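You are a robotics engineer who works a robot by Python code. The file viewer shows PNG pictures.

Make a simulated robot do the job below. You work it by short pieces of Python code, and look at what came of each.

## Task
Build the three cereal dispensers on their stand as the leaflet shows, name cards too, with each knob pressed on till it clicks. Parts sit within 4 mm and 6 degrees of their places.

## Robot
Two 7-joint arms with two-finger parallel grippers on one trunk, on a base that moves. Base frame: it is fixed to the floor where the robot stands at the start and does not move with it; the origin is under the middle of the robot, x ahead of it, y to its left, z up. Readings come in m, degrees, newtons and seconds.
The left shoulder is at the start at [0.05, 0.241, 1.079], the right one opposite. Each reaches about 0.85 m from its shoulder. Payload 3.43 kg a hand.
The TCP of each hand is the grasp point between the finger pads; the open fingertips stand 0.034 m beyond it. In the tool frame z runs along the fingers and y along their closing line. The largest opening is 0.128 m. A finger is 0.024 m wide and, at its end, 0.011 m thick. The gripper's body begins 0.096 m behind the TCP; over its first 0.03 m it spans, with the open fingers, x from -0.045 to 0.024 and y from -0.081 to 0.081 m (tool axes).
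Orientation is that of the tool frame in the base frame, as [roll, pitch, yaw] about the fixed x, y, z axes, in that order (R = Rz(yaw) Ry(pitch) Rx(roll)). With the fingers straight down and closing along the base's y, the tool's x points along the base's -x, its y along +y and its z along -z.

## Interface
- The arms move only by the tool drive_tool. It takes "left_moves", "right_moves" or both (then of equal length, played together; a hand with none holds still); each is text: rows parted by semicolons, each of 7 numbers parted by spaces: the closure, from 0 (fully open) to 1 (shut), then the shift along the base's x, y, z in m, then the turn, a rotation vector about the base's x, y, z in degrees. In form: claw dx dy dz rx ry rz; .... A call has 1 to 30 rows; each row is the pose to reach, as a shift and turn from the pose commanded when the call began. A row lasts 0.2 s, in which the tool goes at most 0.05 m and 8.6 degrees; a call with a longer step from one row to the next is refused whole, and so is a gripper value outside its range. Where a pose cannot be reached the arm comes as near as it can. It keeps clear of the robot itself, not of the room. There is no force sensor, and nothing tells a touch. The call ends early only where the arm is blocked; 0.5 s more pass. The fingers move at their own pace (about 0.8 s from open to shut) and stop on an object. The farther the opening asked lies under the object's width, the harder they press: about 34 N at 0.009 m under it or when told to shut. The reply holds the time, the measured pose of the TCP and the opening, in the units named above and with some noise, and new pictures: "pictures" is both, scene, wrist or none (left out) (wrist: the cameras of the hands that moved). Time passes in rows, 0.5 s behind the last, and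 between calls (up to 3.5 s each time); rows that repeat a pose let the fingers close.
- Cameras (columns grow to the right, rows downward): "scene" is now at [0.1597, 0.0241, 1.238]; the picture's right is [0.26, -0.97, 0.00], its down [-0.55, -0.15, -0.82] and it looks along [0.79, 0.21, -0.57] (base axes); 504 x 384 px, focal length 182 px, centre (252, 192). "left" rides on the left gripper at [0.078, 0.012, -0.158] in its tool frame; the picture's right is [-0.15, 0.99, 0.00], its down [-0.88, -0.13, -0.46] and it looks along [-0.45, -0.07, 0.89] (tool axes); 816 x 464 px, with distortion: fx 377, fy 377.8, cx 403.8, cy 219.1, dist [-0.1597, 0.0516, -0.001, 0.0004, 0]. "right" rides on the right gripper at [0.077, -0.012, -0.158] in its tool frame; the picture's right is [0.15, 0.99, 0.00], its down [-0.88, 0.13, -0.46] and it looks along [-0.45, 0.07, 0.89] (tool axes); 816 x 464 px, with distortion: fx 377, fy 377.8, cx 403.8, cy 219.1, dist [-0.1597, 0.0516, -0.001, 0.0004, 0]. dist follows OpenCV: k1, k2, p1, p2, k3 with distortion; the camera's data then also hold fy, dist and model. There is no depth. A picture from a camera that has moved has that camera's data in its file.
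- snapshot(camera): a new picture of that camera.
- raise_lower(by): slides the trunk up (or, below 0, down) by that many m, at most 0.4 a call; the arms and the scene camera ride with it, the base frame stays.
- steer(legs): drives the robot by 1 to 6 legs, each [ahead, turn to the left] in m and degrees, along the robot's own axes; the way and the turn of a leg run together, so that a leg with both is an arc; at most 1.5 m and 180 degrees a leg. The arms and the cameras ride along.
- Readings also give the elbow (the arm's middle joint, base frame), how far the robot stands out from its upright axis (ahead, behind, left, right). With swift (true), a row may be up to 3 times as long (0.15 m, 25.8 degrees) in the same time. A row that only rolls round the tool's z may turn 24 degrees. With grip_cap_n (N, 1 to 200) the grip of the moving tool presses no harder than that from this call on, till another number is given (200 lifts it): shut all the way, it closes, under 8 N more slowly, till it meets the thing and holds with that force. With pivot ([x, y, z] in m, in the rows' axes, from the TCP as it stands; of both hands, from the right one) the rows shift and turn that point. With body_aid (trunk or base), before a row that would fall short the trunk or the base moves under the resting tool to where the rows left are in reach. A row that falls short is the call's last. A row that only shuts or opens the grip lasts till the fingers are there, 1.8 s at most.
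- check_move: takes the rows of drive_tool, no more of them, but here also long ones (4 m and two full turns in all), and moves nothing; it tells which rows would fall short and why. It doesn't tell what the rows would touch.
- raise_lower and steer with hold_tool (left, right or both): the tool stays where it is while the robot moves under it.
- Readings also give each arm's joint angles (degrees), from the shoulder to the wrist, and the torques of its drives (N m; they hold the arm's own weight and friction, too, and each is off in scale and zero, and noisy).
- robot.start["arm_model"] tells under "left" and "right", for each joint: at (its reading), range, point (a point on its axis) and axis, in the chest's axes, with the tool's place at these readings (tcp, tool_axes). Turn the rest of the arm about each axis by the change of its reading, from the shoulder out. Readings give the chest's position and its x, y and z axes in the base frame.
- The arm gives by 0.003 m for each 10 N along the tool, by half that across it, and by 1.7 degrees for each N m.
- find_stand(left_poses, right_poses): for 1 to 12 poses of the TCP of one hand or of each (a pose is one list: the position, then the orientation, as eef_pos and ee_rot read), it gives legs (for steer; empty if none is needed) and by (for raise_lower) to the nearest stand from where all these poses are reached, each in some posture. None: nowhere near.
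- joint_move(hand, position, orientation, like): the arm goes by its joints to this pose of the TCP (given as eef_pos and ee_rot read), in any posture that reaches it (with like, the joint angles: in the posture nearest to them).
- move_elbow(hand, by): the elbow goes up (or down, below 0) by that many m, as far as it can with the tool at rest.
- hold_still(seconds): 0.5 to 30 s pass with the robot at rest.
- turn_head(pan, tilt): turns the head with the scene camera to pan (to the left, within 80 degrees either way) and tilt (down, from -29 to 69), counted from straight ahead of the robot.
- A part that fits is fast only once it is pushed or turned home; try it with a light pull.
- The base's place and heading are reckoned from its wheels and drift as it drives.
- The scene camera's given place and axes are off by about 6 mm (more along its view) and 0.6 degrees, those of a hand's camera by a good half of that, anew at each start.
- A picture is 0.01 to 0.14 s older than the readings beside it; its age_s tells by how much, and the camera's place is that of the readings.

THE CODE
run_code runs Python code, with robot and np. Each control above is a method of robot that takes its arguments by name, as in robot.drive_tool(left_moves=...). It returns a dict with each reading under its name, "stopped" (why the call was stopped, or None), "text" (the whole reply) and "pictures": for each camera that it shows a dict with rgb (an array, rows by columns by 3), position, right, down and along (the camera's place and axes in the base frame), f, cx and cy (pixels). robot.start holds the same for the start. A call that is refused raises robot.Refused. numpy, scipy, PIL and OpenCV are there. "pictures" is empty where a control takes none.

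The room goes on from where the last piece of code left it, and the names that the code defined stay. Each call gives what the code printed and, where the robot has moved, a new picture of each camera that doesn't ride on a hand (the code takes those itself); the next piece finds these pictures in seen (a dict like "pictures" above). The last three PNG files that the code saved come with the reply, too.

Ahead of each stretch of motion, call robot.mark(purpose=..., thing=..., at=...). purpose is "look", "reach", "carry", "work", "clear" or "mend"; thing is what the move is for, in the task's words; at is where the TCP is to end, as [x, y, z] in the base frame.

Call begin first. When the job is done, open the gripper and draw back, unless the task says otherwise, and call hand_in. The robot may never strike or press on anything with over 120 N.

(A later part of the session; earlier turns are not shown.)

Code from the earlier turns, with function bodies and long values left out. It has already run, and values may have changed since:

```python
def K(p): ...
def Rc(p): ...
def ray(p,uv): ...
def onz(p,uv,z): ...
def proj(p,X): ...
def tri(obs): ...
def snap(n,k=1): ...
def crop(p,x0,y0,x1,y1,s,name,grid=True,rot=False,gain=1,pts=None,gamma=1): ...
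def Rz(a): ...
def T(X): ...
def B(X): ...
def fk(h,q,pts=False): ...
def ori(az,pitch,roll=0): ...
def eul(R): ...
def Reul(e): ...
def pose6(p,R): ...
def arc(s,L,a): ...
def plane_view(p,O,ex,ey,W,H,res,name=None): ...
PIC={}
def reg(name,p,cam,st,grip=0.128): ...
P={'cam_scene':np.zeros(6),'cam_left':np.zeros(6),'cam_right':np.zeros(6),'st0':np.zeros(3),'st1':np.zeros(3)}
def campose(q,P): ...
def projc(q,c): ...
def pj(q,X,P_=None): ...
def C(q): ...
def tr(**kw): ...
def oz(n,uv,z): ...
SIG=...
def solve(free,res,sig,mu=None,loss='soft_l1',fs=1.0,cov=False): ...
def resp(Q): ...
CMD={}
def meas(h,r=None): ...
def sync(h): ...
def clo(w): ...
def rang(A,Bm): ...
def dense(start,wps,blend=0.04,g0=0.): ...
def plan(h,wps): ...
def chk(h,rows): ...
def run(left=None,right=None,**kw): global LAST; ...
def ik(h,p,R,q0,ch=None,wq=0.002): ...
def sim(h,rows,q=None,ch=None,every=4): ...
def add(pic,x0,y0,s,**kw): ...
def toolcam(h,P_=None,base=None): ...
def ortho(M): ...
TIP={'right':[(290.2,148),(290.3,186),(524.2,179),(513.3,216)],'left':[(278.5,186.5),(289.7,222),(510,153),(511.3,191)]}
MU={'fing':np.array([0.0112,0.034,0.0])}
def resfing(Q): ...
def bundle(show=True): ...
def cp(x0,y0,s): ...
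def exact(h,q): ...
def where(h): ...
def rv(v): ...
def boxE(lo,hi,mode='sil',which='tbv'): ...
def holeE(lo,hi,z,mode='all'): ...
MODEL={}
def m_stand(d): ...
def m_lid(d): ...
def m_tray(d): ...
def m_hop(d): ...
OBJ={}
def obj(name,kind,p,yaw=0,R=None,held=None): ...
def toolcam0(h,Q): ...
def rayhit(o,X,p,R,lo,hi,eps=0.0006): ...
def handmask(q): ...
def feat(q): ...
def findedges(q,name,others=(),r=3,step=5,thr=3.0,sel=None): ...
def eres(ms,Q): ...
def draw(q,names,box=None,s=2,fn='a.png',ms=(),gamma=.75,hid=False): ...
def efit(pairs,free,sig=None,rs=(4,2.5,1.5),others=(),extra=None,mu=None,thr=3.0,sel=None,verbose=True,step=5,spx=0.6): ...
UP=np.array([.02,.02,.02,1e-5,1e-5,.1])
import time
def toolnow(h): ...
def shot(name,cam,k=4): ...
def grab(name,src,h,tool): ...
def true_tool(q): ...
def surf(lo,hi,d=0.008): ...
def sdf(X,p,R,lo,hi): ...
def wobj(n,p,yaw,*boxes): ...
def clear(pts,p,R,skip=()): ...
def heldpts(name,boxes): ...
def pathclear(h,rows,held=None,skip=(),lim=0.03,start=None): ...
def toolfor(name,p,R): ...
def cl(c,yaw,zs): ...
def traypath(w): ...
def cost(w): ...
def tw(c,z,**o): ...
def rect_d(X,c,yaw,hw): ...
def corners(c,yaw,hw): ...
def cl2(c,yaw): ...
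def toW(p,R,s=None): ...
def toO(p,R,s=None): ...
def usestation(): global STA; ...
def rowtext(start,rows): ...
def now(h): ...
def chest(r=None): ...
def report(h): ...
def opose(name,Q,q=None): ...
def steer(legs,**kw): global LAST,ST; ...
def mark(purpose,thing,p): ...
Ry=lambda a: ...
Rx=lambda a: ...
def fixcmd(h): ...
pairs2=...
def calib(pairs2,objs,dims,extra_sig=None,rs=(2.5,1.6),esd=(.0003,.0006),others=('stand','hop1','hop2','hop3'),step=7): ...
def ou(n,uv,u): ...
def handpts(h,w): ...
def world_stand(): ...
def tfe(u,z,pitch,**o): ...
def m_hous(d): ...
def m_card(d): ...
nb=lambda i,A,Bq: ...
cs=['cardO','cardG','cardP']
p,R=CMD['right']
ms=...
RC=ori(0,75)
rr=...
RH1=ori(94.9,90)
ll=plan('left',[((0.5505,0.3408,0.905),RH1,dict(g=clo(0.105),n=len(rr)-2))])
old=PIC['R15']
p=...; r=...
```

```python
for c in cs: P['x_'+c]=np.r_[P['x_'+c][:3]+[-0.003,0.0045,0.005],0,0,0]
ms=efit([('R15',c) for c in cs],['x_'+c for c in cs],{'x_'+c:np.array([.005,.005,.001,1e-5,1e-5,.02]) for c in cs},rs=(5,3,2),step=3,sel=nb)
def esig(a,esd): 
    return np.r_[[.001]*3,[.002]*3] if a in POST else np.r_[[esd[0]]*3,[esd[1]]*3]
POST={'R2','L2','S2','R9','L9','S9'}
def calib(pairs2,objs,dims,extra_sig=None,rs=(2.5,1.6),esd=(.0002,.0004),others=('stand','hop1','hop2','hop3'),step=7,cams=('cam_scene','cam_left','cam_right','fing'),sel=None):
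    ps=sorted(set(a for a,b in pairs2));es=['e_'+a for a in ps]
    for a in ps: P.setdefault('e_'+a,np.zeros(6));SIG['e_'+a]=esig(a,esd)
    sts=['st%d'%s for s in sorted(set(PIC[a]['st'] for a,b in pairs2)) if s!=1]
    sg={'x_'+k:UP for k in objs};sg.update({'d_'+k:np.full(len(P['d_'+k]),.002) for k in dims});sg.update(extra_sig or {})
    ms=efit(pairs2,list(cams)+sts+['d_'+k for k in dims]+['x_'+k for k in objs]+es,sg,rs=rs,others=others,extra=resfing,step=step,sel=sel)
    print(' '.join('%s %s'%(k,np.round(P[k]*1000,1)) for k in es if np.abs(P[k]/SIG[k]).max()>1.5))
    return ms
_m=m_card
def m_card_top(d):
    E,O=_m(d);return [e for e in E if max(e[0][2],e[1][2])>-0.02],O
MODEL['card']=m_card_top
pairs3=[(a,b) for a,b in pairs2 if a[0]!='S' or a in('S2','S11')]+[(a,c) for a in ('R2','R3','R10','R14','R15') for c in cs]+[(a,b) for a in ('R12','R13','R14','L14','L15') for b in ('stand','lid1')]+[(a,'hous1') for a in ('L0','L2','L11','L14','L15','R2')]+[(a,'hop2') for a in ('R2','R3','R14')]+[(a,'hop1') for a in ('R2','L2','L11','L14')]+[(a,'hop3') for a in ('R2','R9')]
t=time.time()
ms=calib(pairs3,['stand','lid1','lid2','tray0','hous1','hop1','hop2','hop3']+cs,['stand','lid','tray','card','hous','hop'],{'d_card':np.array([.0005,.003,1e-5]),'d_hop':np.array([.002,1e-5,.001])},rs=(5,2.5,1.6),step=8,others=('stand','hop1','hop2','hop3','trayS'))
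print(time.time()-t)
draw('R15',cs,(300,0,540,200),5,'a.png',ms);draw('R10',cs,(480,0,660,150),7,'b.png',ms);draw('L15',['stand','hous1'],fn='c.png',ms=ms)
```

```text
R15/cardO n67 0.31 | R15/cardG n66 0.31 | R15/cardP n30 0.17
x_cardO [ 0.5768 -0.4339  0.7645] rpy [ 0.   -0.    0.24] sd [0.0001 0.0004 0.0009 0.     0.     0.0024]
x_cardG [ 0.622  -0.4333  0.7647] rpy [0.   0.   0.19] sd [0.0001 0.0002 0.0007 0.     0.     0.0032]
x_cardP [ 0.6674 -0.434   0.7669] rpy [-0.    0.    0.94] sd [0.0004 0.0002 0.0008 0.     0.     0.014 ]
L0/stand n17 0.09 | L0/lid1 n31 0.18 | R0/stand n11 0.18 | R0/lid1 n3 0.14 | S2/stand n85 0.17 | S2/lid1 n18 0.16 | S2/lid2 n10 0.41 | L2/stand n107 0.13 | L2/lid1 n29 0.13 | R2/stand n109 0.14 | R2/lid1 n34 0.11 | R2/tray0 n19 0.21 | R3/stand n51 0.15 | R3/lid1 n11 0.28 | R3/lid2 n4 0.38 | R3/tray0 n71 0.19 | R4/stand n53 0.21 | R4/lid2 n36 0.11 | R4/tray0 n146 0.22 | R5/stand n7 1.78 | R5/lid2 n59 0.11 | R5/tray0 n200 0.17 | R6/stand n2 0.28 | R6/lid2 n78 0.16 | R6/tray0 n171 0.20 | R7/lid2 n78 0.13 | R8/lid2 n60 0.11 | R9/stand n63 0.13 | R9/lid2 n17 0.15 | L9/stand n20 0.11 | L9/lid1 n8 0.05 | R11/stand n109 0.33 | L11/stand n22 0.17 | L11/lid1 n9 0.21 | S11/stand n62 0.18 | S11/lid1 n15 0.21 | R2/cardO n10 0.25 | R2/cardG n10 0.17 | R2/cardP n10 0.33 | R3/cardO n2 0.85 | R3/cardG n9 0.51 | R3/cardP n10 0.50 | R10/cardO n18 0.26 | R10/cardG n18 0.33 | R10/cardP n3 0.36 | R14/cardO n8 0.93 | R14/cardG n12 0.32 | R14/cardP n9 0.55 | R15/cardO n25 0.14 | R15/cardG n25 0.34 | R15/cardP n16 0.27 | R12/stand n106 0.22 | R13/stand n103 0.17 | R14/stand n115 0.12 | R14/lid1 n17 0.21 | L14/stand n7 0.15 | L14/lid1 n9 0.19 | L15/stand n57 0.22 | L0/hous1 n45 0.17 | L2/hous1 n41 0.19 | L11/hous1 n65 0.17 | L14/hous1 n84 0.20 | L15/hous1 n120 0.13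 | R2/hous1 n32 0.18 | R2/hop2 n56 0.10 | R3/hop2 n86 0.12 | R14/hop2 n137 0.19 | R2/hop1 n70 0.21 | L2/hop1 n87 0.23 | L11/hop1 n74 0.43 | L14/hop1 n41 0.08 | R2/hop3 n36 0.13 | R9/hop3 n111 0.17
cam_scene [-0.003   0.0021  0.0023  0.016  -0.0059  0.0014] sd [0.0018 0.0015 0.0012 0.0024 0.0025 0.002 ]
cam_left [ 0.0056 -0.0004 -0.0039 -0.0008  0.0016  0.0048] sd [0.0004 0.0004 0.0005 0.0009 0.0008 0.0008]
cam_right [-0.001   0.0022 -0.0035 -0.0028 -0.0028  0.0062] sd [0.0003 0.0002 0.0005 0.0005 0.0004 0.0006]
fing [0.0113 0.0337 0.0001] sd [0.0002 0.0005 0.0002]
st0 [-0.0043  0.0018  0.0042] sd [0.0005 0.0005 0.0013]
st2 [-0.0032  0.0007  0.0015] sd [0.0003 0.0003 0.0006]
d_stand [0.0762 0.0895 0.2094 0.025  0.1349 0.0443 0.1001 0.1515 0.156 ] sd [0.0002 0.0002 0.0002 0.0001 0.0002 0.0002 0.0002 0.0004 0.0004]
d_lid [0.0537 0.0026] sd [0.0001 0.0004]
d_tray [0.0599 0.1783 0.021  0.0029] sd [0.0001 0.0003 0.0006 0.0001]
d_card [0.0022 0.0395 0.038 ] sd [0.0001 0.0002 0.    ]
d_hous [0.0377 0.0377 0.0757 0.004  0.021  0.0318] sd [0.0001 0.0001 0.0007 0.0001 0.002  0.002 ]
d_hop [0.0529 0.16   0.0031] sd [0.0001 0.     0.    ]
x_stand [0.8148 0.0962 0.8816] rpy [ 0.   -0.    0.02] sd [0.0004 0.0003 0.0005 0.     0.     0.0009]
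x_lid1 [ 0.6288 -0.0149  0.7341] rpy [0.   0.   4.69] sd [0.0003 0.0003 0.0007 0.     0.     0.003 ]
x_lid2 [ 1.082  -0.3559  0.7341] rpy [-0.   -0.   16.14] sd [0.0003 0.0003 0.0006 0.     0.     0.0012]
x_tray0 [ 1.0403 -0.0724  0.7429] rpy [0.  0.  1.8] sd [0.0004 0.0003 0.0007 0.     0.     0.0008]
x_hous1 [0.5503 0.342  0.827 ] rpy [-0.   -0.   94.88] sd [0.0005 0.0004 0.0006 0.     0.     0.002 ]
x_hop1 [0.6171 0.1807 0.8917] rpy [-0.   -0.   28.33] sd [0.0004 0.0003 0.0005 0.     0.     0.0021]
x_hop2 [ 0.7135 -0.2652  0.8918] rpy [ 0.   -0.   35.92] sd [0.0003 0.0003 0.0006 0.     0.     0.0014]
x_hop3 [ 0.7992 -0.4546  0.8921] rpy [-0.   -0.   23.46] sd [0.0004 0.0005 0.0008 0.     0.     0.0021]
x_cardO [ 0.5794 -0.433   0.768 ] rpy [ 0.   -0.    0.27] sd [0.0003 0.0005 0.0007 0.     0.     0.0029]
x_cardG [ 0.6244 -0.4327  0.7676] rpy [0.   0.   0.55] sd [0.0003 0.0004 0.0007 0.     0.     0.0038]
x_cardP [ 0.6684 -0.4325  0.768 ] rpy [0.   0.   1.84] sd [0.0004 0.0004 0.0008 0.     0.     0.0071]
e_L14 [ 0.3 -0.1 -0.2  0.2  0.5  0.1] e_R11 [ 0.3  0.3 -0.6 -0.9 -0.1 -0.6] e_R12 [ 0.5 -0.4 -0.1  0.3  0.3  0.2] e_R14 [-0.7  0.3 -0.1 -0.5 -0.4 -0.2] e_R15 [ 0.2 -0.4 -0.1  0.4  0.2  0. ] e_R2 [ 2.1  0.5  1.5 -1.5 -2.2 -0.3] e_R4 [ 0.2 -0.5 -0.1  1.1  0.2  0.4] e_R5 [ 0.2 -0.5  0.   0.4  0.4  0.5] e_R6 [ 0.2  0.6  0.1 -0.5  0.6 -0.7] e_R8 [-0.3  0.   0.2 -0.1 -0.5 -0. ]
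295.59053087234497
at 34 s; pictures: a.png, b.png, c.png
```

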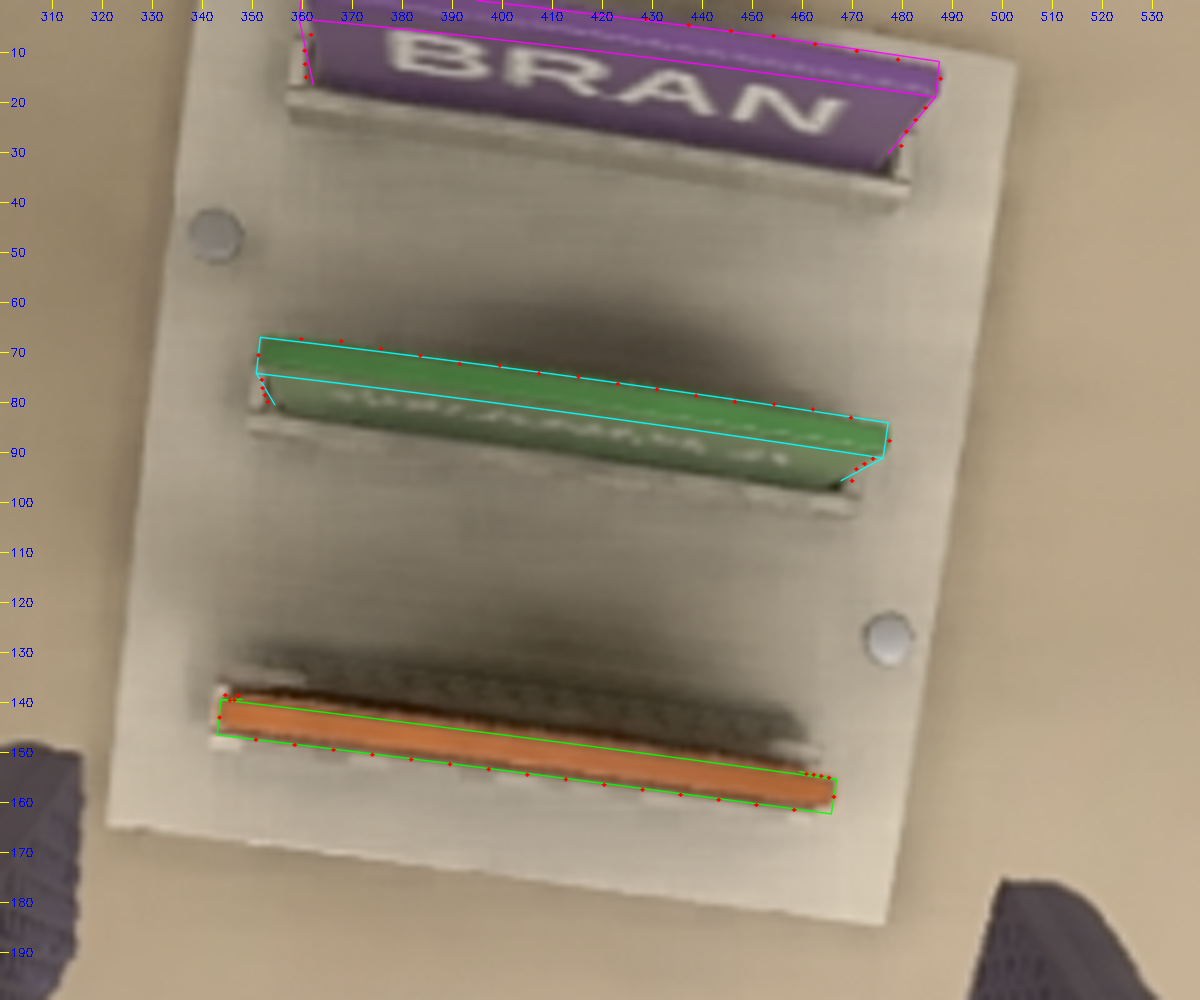

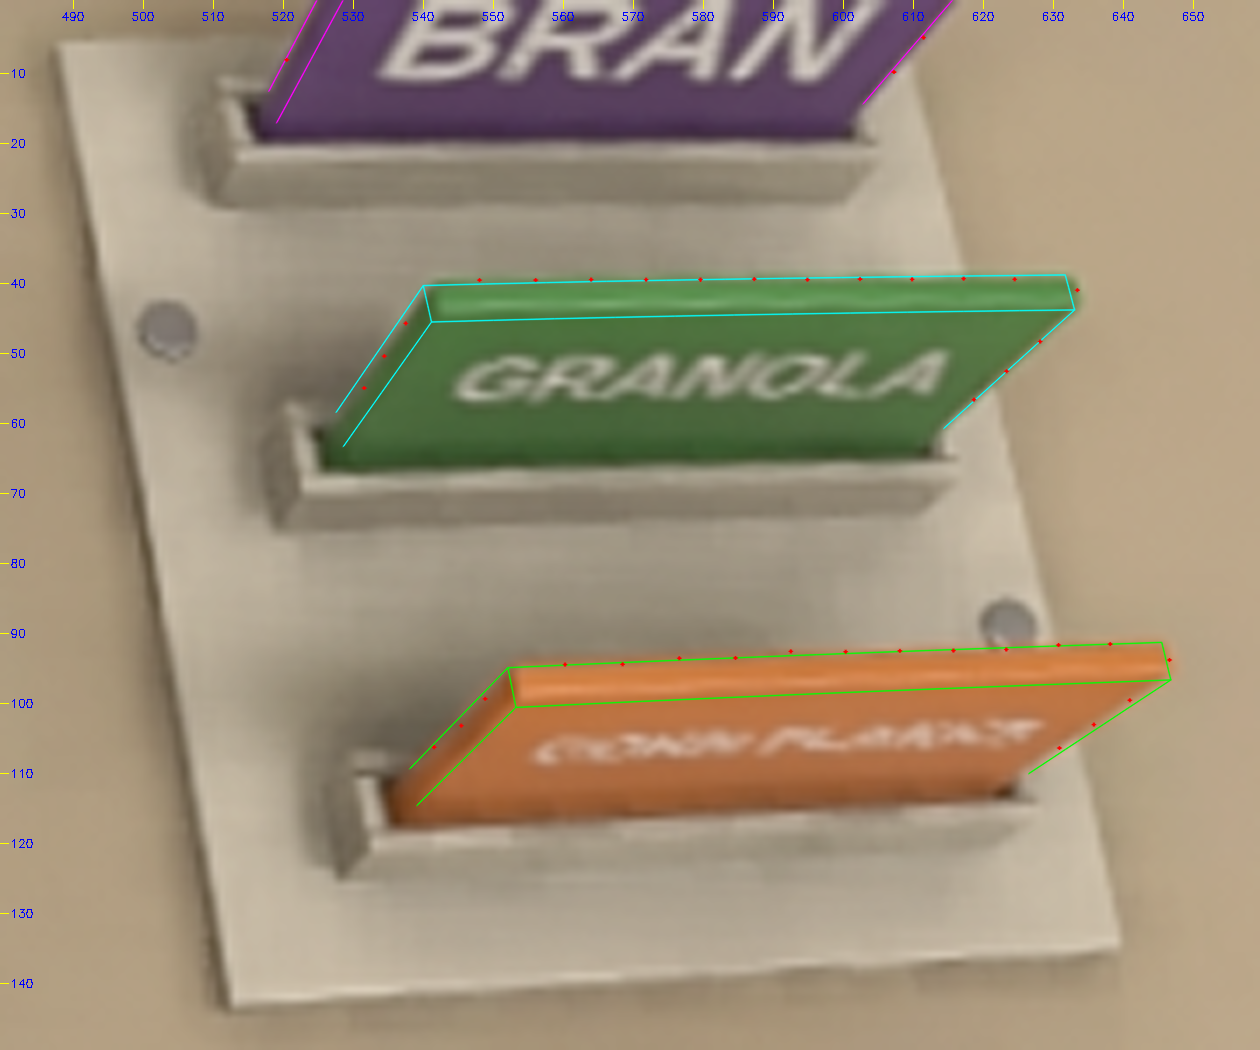

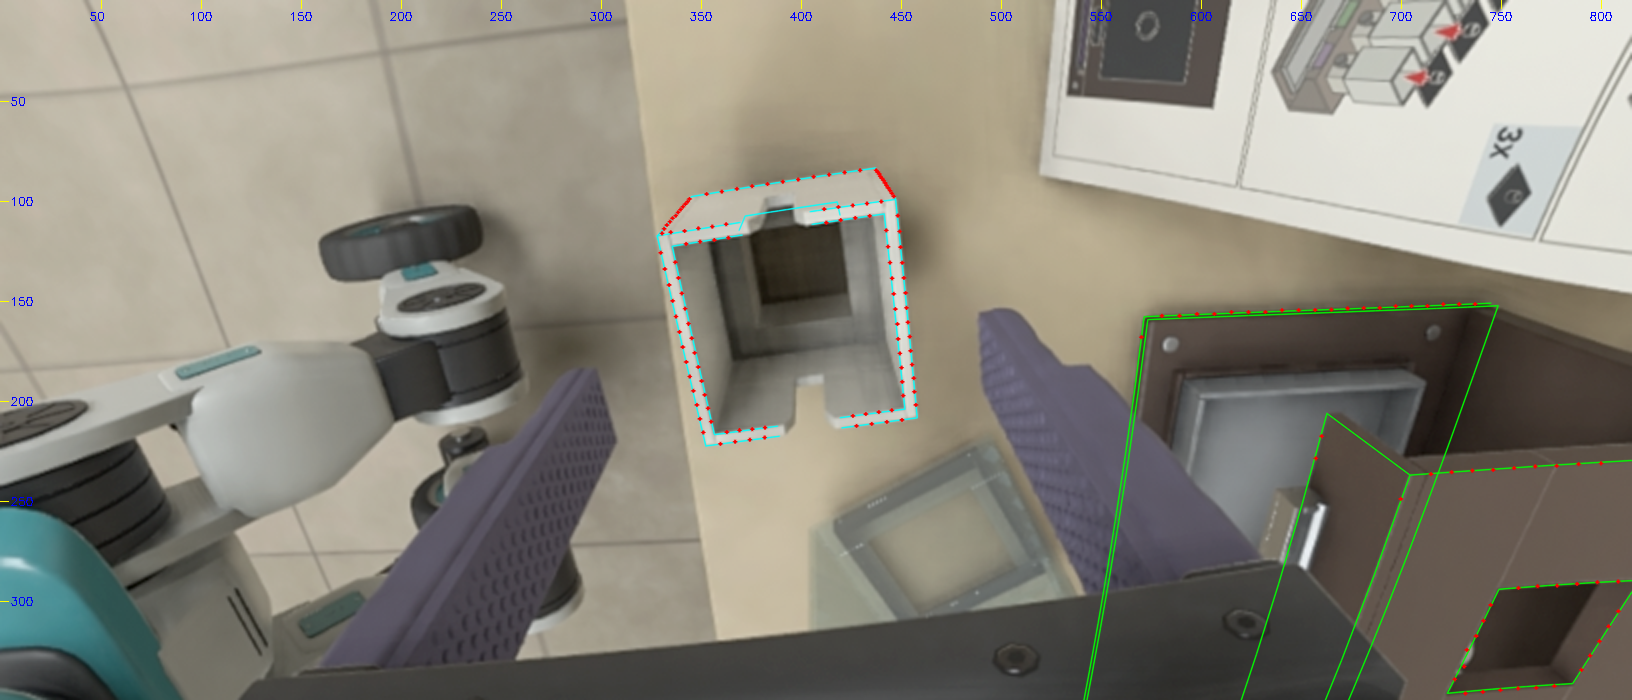

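```python
P['fing']=np.r_[P['fing'],0.001];SIG['fing']=np.array([.001,.001,.0004,.0003]);MU['fing']=np.array([0.0112,0.034,0.0,0.001])
def resfing(Q):
    w,z,x0,g=Q['fing'];out=[];g=.064+g
    X=np.array([(x0+w,-g,z),(x0-w,-g,z),(x0+w,g,z),(x0-w,g,z)])
    for h in TIP:
        tc=toolcam(h,Q);out.append(((projc(tc,(X-tc['position'])@Rc(tc))-np.array(TIP[h]))/0.6).ravel())
    return np.concatenate(out)
_EC={}
def EAB(kind,d):
    k=(kind,id(MODEL[kind]),d.tobytes())
    if k not in _EC:
        if len(_EC)>3000: _EC.clear()
        E=MODEL[kind](d)[0];_EC[k]=(np.array([e[0] for e in E]),np.array([e[1] for e in E]))
    return _EC[k]
def eres1(m,Q):
    kind=OBJ[m['name']]['kind'];EA,EB=EAB(kind,Q['d_'+kind]);p,R=opose(m['name'],Q,m['q']);ii=m['ii']
    X=(EA[ii]+(EB[ii]-EA[ii])*m['tt'][:,None])@R.T+p
    return ((pj(m['q'],X,Q)-m['uv'])*m['nn']).sum(1)*m['w']
def eres(ms,Q): return [eres1(m,Q) for m in ms]
def gn(free,blocks,S,M,its=6):
    idx={};n=0
    for k in free: idx[k]=np.arange(n,n+len(P[k]));n+=len(P[k])
    for it in range(its):
        H=np.zeros((n,n));g=np.zeros(n)
        for f,keys,rob in blocks:
            keys=[k for k in keys if k in idx]
            if not keys: continue
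            r0=f(P);cols=[];J=[]
            for k in keys:
                for i in range(len(P[k])):
                    if k in S and S[k][i]<=1e-5: continue
                    Q=dict(P);v=P[k].copy();v[i]+=1e-6;Q[k]=v;J.append((f(Q)-r0)/1e-6);cols.append(idx[k][i])
            J=np.array(J).T;w=1/(1+r0**2) if rob else np.ones(len(r0));cols=np.array(cols)
            H[np.ix_(cols,cols)]+=J.T@(J*w[:,None]);g[cols]+=J.T@(w*r0)
        for k in free:
            s=S.get(k,np.full(len(P[k]),1.));H[idx[k],idx[k]]+=1/s**2;g[idx[k]]+=(P[k]-M.get(k,0))/s**2
        dx=-np.linalg.solve(H,g)
        for k in free: P[k]=P[k]+dx[idx[k]]
        if np.abs(dx).max()<2e-5: break
    sd=np.sqrt(np.diag(np.linalg.inv(H)));return {k:sd[idx[k]] for k in free}
def efit(pairs,free,sig=None,rs=(4,2.5,1.5),others=(),extra=None,mu=None,thr=3.0,sel=None,verbose=True,step=5,spx=0.6):
    S=dict(SIG);S.update(sig or {});M=dict(MU)
    for k in free:
        if k[:2] in ('x_','d_'): M[k]=P[k].copy()
    M.update(mu or {})
    for r_ in rs:
        ms=[findedges(PIC[a],b,others,r_,step,thr,sel) for a,b in pairs];ms=[m for m in ms if m is not None and len(m['ii'])]
        bl=[((lambda Q,m=m:eres1(m,Q)/spx),['cam_'+m['q']['cam'],'st%d'%m['q']['st'],'e_'+m['q']['name'],'x_'+m['name'],'d_'+OBJ[m['name']]['kind']],True) for m in ms]
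        if extra: bl.append((extra,['cam_left','cam_right','fing'],False))
        sd=gn(free,bl,S,M)
    if verbose:
        if len(ms)<14: print(' | '.join('%s/%s n%d %.2f'%(m['q']['name'],m['name'],len(x),np.median(np.abs(x))) for m,x in zip(ms,eres(ms,P))))
        else: print('poor:',' | '.join('%s/%s n%d %.2f'%(m['q']['name'],m['name'],len(x),np.median(np.abs(x))) for m,x in zip(ms,eres(ms,P)) if np.median(np.abs(x))>.35))
        for k in free:
            if k.startswith('x_'): print(k,P[k][:3],'rpy',np.round(eul(rv(P[k][3:])),2),'sd',np.round(sd[k]*1000,1))
            elif not k.startswith('e_'): print(k,P[k],'sd',np.round(sd[k]*1000,1))
    return ms
t=time.time()
ms=calib(pairs3,['stand','lid1','lid2','tray0','hous1','hop1','hop2','hop3']+cs,['stand','lid','tray','card','hous','hop'],{'d_card':np.array([.0005,.003,1e-5]),'d_hop':np.array([.002,1e-5,.001])},rs=(2.5,1.6),step=8,others=('stand','hop1','hop2','hop3','trayS'))
print(time.time()-t,resfing(P)*.6)
```

```text
poor: S2/lid2 n10 0.42 | R3/lid2 n4 0.42 | R6/stand n3 0.43 | R3/cardO n2 0.70 | R3/cardG n9 0.48 | R3/cardP n10 0.53 | R10/cardG n18 0.35 | R14/cardO n8 0.93 | R14/cardP n9 0.62 | L11/hop1 n74 0.41
cam_scene [-0.0028  0.0022  0.0017  0.0158 -0.006   0.0012] sd [1.7 1.5 1.2 2.3 2.4 1.9]
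cam_left [ 0.0046  0.0001 -0.0043  0.0003  0.0025  0.0037] sd [0.3 0.4 0.5 0.8 0.7 0.8]
cam_right [-0.0008  0.0023 -0.0038 -0.003  -0.003   0.0057] sd [0.2 0.2 0.5 0.5 0.4 0.5]
fing [ 0.0114  0.0336 -0.0002  0.0012] sd [0.1 0.6 0.3 0.2]
st0 [-0.0043  0.0018  0.0042] sd [0.5 0.5 1.2]
st2 [-0.0031  0.0008  0.0016] sd [0.3 0.3 0.6]
d_stand [0.0762 0.0897 0.2095 0.025  0.1349 0.0444 0.1001 0.1516 0.1564] sd [0.2 0.2 0.2 0.1 0.2 0.2 0.2 0.4 0.4]
d_lid [0.0537 0.0025] sd [0.1 0.3]
d_tray [0.0598 0.1782 0.021  0.0029] sd [0.1 0.3 0.6 0.1]
d_card [0.0022 0.0395 0.038 ] sd [0.1 0.1 0. ]
d_hous [0.0378 0.0377 0.0761 0.004  0.021  0.0318] sd [0.1 0.1 0.7 0.1 2.  2. ]
d_hop [0.0529 0.16   0.0031] sd [0.1 0.  0. ]
x_stand [0.8146 0.0962 0.8818] rpy [ 0.   -0.    0.06] sd [0.3 0.3 0.5 0.  0.  0.8]
x_lid1 [ 0.6286 -0.0151  0.7342] rpy [0.   0.   4.75] sd [0.3 0.3 0.7 0.  0.  2.9]
x_lid2 [ 1.0818 -0.356   0.7345] rpy [-0.   -0.   16.17] sd [0.3 0.3 0.6 0.  0.  1.2]
x_tray0 [ 1.0399 -0.0727  0.7436] rpy [0.   0.   1.83] sd [0.3 0.3 0.7 0.  0.  0.7]
x_hous1 [0.5497 0.3419 0.8272] rpy [-0.   -0.   94.95] sd [0.4 0.4 0.6 0.  0.  1.9]
x_hop1 [0.6168 0.1805 0.892 ] rpy [-0.  -0.  28.4] sd [0.3 0.3 0.5 0.  0.  2. ]
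x_hop2 [ 0.7136 -0.2653  0.892 ] rpy [ 0.   -0.   35.96] sd [0.3 0.3 0.6 0.  0.  1.4]
x_hop3 [ 0.7995 -0.4549  0.8923] rpy [-0.   -0.   23.49] sd [0.4 0.5 0.8 0.  0.  2. ]
x_cardO [ 0.5795 -0.4332  0.7682] rpy [ 0.  -0.   0.3] sd [0.3 0.4 0.7 0.  0.  2.8]
x_cardG [ 0.6245 -0.4329  0.7679] rpy [0.   0.   0.68] sd [0.3 0.4 0.7 0.  0.  3.5]
x_cardP [ 0.6685 -0.4326  0.7684] rpy [0.   0.   1.87] sd [0.3 0.4 0.8 0.  0.  6.5]
e_L14 [ 0.3 -0.1 -0.2  0.2  0.5  0.1] e_L15 [-0.   0.2  0.3 -0.4 -0.2 -0.2] e_R11 [ 0.3  0.3 -0.6 -0.9 -0.1 -0.6] e_R12 [ 0.5 -0.4 -0.   0.3  0.3  0.2] e_R13 [-0.   0.2  0.3  0.2  0.1  0.5] e_R14 [-0.7  0.3 -0.1 -0.6 -0.3 -0.2] e_R15 [ 0.2 -0.4 -0.1  0.4  0.2  0. ] e_R2 [ 1.7  0.5  1.4 -1.2 -1.8 -0.5] e_R4 [ 0.2 -0.6 -0.   1.1  0.3  0.5] e_R5 [ 0.2 -0.4 -0.   0.4  0.3  0.4] e_R6 [ 0.1  0.7  0.  -0.5  0.5 -0.8] e_R8 [-0.3  0.   0.2 -0.1 -0.5 -0. ]
7.580420970916748 [ 0.7041 -0.0388  0.1079  0.6048 -0.3602  0.246  -0.0296 -0.8536 -0.6699 -0.0872 -0.7602 -0.1178 -0.1536 -0.0758 -0.3228  0.3861]
at 34 s; pictures: none, as the robot has not moved
```

```python
usestation();ZT=0.722
def offs(h,d): CMD[h]=(CMD[h][0]+np.array(d)/1000,CMD[h][1])
offs('right',(-0.8,1.2,2.2));offs('left',(-2,0,-1.7))
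def refresh():
    world_stand();wobj('table',(0.865,0.09,ZT),0,((-.378,-.72,-.03),(.378,.72,0)))
    for n in ('hop1','hop2','hop3'): wobj(n,P['x_'+n][:3],np.degrees(P['x_'+n][5]),((-.0535,-.0535,-.17),(.0535,.0535,0)))
    for n in ('lid1','lid2'): wobj(n,P['x_'+n][:3],np.degrees(P['x_'+n][5]),((-.054,-.054,-.012),(.054,.054,0)),((-.014,-.014,0),(.014,.014,.028)))
refresh()
for n in cs: wobj(n,P['x_'+n][:3],0,((-.002,-.0395,-.042),(.002,.0395,0)))
wobj('rack',(0.6245,-0.433,0.726),0,((-.065,-.06,-.003),(.065,.06,0)),*[((k*.045-.006,-.045,0),(k*.045+.006,.045,.011)) for k in (-1,0,1)])
wobj('hous1',P['x_hous1'][:3],94.95,((-.038,-.038,-.076),(.038,.038,0)),((-.023,-.023,-.105),(.023,.023,-.075)))
def cardgrip(n): return np.array([P['x_'+n][0]-0.0152,P['x_'+n][1],0.778])
pc=cardgrip('cardO');RC=ori(0.2,75)
rr=plan('right',[(pc+[-.002,0,.012],RC,dict(v=.025,g=clo(.094))),(pc,RC,dict(v=.007))])
ph=np.r_[P['x_hous1'][:2],0.818];RH1=ori(94.95,90)
ll=plan('left',[(ph+[0,0,.012],RH1,dict(v=.035,g=clo(.095))),(ph,RH1,dict(v=.008))])
pathclear('right',rr);pathclear('left',ll)
run(right=rr,left=ll)
shot('R16','right',4);shot('L16','left',4)
ms=efit([('R16','cardO'),('R16','cardG'),('R16','cardP')],['x_cardO','x_cardG','x_cardP'],{'x_'+c:np.array([.002,.002,.0005,1e-5,1e-5,.01]) for c in cs},rs=(4,2),step=3)
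draw('R16',cs,(280,0,560,260),4,'a.png',ms);draw('L16',['hous1'],(260,60,560,330),4,'b.png')
```

```text
clear: fing-cardO 7mm@1, fing-rack 8mm@3, fing-table 20mm@3
clear: fing-hous1 9mm@2
left at [0.5516 0.3408 0.8178] err mm [ 1.8 -1.1 -0.2] deg [0.02 0.32 0.03] w 0.0947 
   q [94.8, 49.0, -102.7, 94.9, 92.6, -80.9, -41.1] tq [14.07, -0.13, 5.7, 1.22, -0.22, -0.08, -0.11] elbow [0.3266 0.5339 1.1034] chest z 1.0877 stopped: None
right at [ 0.5652 -0.4336  0.7767] err mm [ 0.9 -0.4 -1.3] deg [-0.16 -0.36  0.12] w 0.0941 
   q [98.8, 77.4, -115.8, 88.4, -91.2, 57.8, 12.9] tq [7.21, -1.57, 5.54, -0.22, 0.03, -0.21, 0.15] elbow [ 0.2235 -0.469   1.092 ] chest z 1.0877 stopped: None
R16/cardO n81 0.65 | R16/cardG n76 0.16 | R16/cardP n16 0.07
x_cardO [ 0.581  -0.434   0.7676] rpy [ 0.   -0.   -0.11] sd [0.1 0.3 0.5 0.  0.  2.5]
x_cardG [ 0.6254 -0.4321  0.7677] rpy [0.   0.   0.11] sd [0.1 0.2 0.4 0.  0.  2.1]
x_cardP [ 0.6695 -0.4333  0.7684] rpy [0.   0.   1.92] sd [0.6 0.3 0.5 0.  0.  9.8]
at 36 s; pictures: scene, a.png, b.png
```

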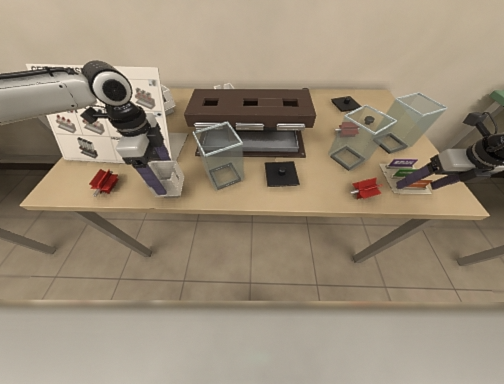

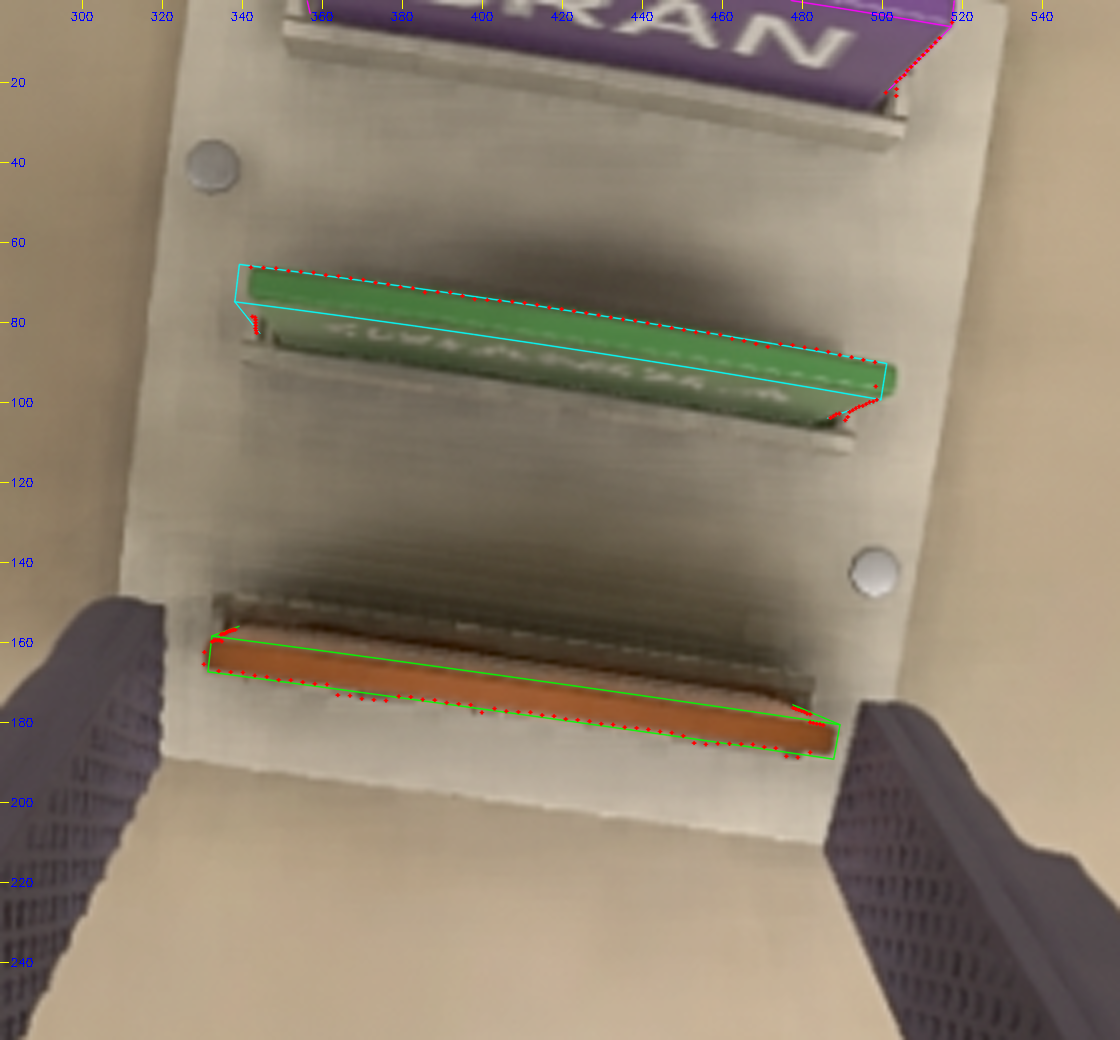

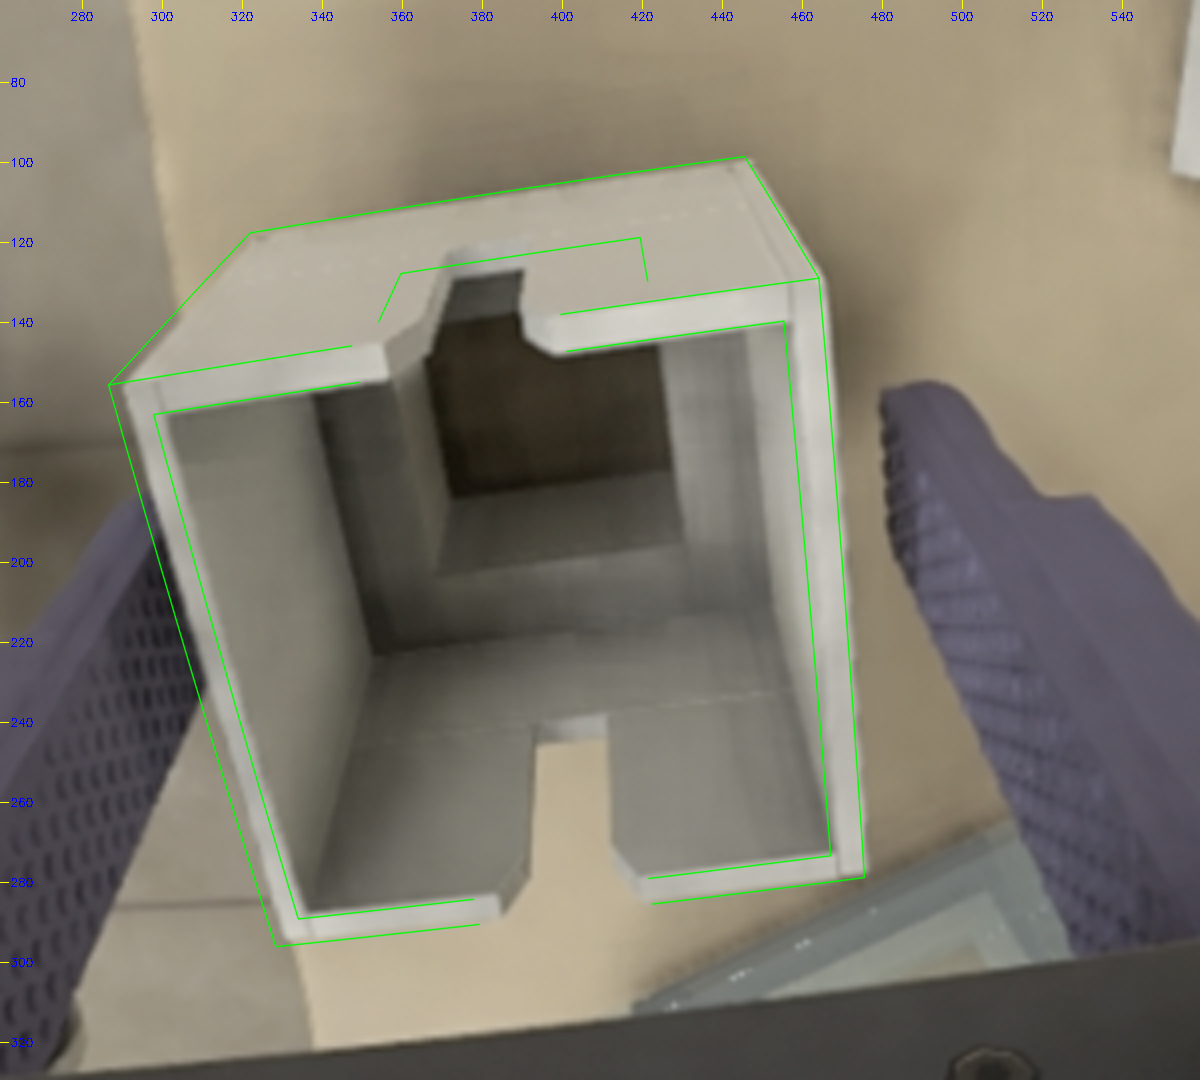

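```python
GC=clo(0.072)
run(right=[(*CMD['right'],GC)],left=[(*CMD['left'],clo(0.06))])
shot('R17','right',3);shot('L17','left',3)
mark('carry','orange name card',(0.717,0.231,0.893))
rr=plan('right',[(pc+[0,0,.016],RC,dict(v=.012,b=.6)),((0.49,-0.40,0.96),RC)])
ll=plan('left',[(ph+[0,0,.03],RH1,dict(v=.02)),((0.47,0.42,1.02),ori(70,90))])
print(len(rr),len(ll))
run(right=rr,left=ll)
shot('R18','right',6);shot('L18','left',6);shot('S18','scene',6)
crop(PIC['R17'],280,110,560,260,5,'a.png');crop(PIC['R18'],280,110,560,260,5,'b.png');crop(PIC['L18'],0,0,816,350,2,'c.png')
```

```text
left at [0.5514 0.3409 0.8178] err mm [ 1.7 -1.  -0.2] deg [0.03 0.28 0.04] w 0.0757 
   q [94.8, 49.0, -102.7, 94.9, 92.5, -80.9, -41.1] tq [14.18, -0.51, 5.58, 1.07, -0.11, -0.09, -0.16] elbow [0.327  0.5342 1.1023] chest z 1.0877 stopped: None
right at [ 0.5652 -0.4336  0.7766] err mm [ 0.9 -0.4 -1.4] deg [-0.17 -0.35  0.12] w 0.0789 
   q [98.8, 77.4, -115.8, 88.4, -91.2, 57.8, 12.9] tq [7.22, -1.34, 5.5, -0.34, 0.0, -0.22, 0.21] elbow [ 0.2235 -0.469   1.092 ] chest z 1.0877 stopped: None
6 7
left at [0.4711 0.4198 1.022 ] err mm [ 1.1 -0.2  2. ] deg [-0.09  0.04 -0.3 ] w 0.0757 
   q [114.0, 65.0, -88.9, 102.7, 105.6, -109.7, -71.2] tq [10.6, -4.17, 5.59, -0.22, -0.22, -0.13, -0.22] elbow [0.2484 0.5845 1.1521] chest z 1.0905 stopped: None
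right at [ 0.4894 -0.401   0.9615] err mm [-0.6 -1.   1.5] deg [-0.25 -0.08  0.17] w 0.0789 
   q [115.3, 89.6, -97.1, 108.5, -89.4, 93.0, 19.9] tq [4.88, -2.84, 5.43, -0.21, -0.13, -0.24, 0.16] elbow [ 0.1595 -0.4855  1.0983] chest z 1.0905 stopped: None
at 38 s; pictures: scene, a.png, b.png, c.png
```

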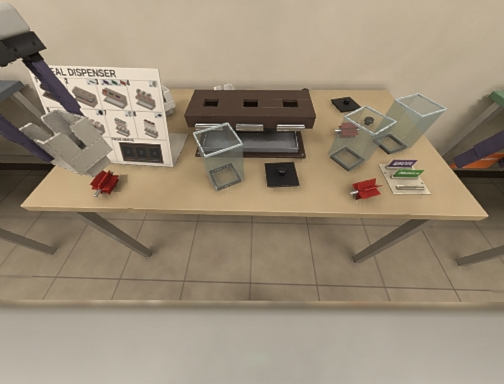

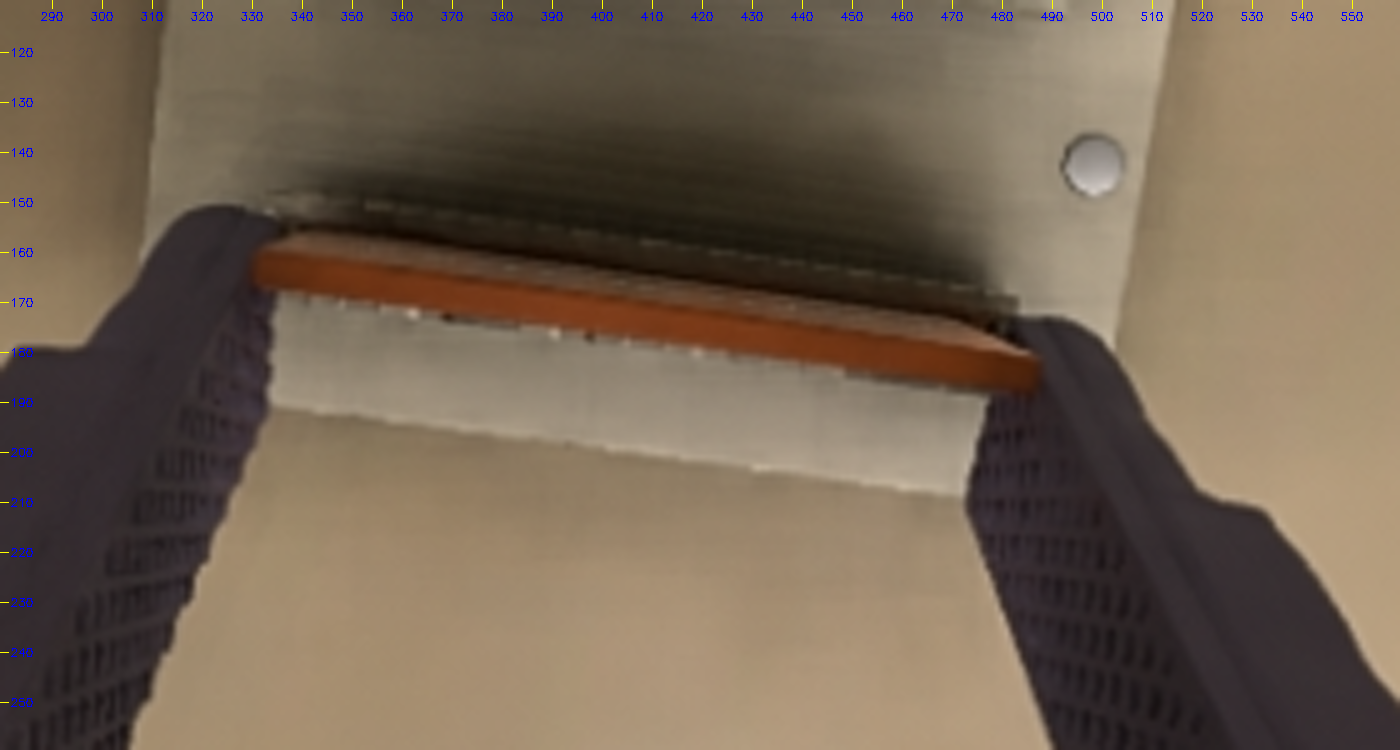

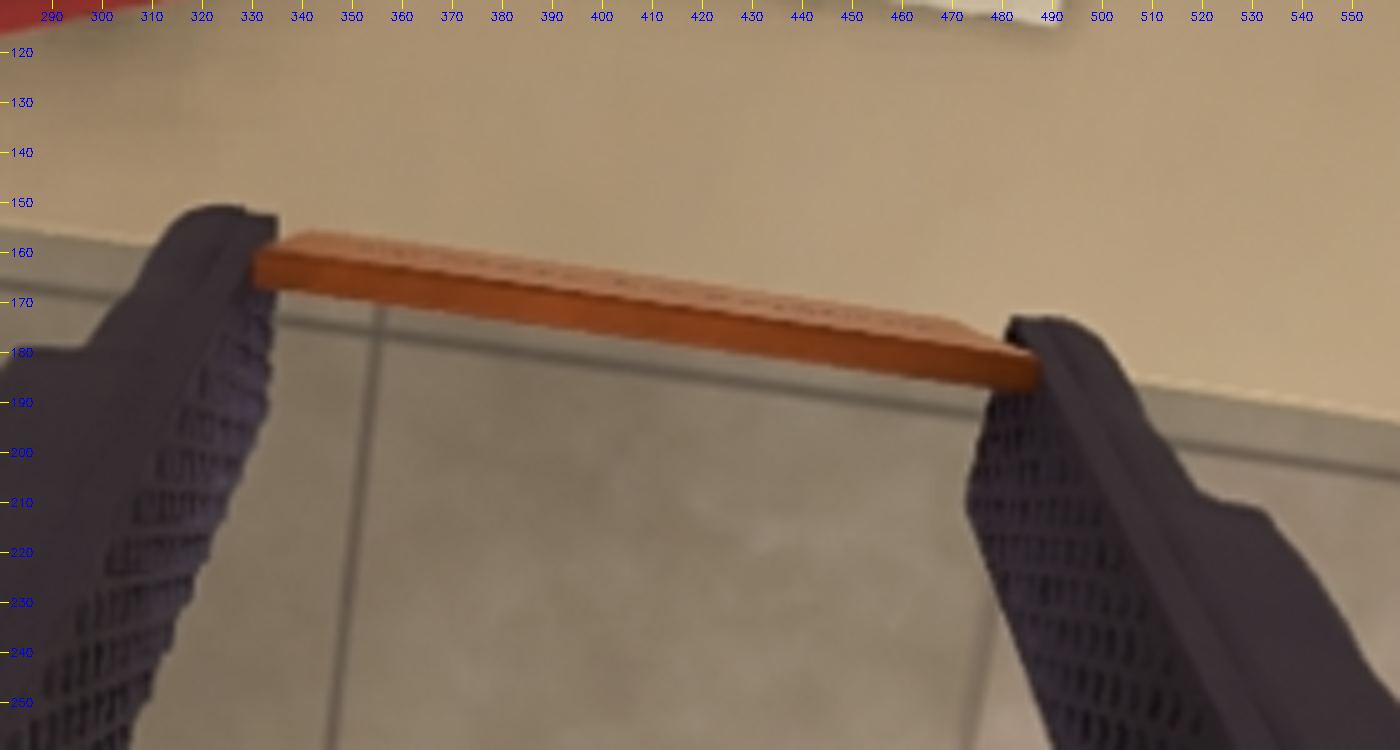

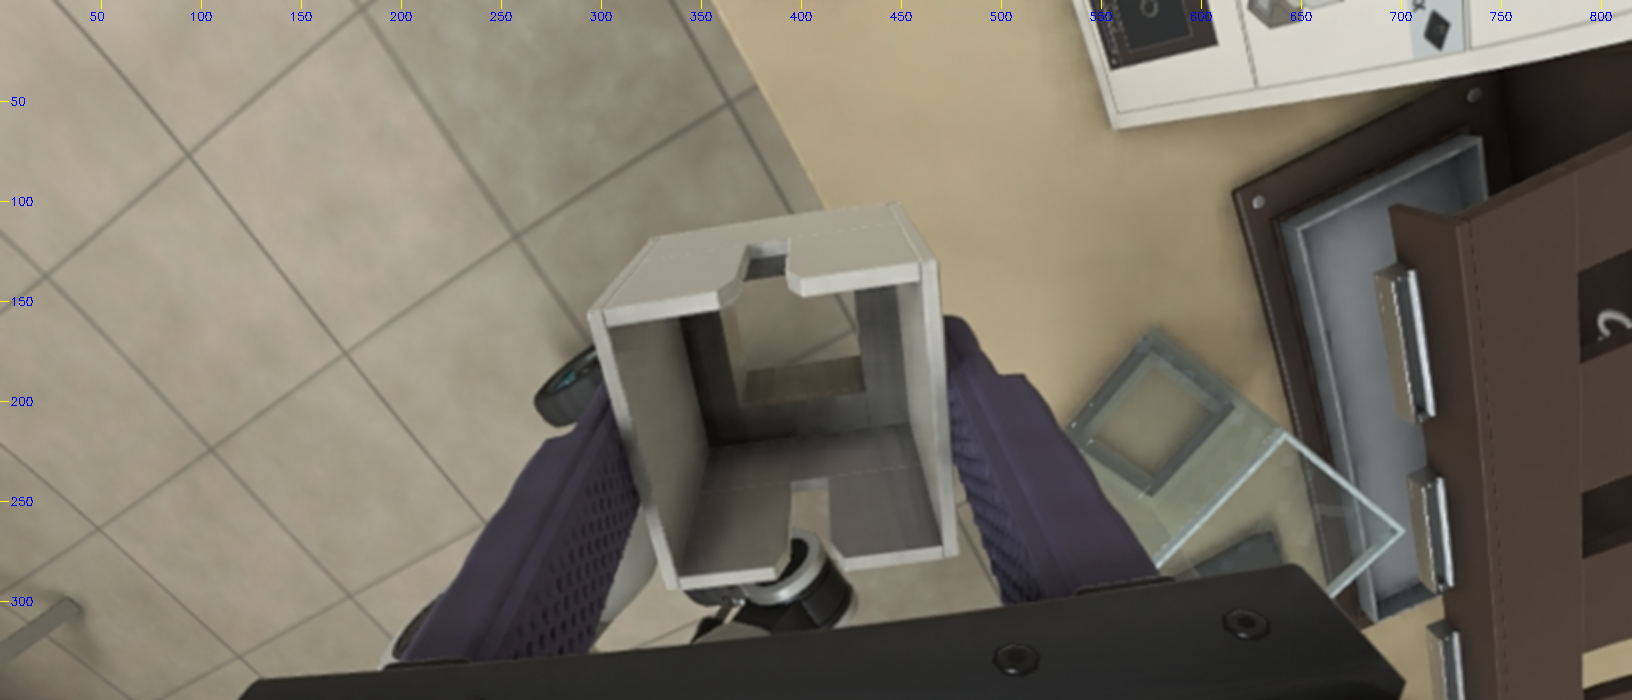

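```python
cb=chest()[0]
for n,a,b in [('knee',(268,17),(220,149)),('vent',(82,72),(124,311))]:
    X,e=tr(L14=a,L15=b);print(n,X-[cb[0],cb[1],0],e)
def ov(n,uv,v):
    c=C(n);d=ray(c,uv);return c['position']+d*(v-c['position'][1])/d[1]
Xk,_=tr(L14=(268,17),L15=(220,149))
for n,uv,dv in [('knee front',(260,170),-.05),('thigh bulge a',(180,240),-.07),('thigh bulge b',(150,252),-.07),('hip disc',(17,211),0),('hip front',(83,250),-.05),('waist',(137,330),-.18),('teal',(80,325),-.18)]:
    print(n,ov('L15',uv,Xk[1]+dv)-[cb[0],cb[1],0])
crop(PIC['L14'],0,0,320,260,4,'a.png');crop(PIC['L15'],0,80,320,350,4,'b.png')
print(robot.find_stand(right_poses=[pose6((1.05,-.17,.76),ori(0,70))])['text'])
print(robot.find_stand(right_poses=[pose6((1.0,-.17,.8),ori(0,90))],left_poses=[pose6((0.99,.3,.82),ori(0,80))])['text'])
```

```text
knee [0.1774 0.2078 0.4821] [ 0.1 -0.5  0.2  0.4]
vent [0.0181 0.0064 0.6428] [ 0.1  1.2 -0.7 -0.8]
knee front [0.2262 0.1578 0.4545]
thigh bulge a [0.1801 0.1378 0.6584]
thigh bulge b [0.1524 0.1378 0.6866]
hip disc [-0.0062  0.2078  0.6906]
hip front [0.079  0.1578 0.7092]
waist [0.0993 0.0278 0.7109]
teal [-0.0034  0.0278  0.7006]
legs: [[0.0, -45.0], [0.2121, 0.0], [0.0, 105.0]]
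by: -0.1
legs: None
by: None
at 38 s; pictures: scene, a.png, b.png
```

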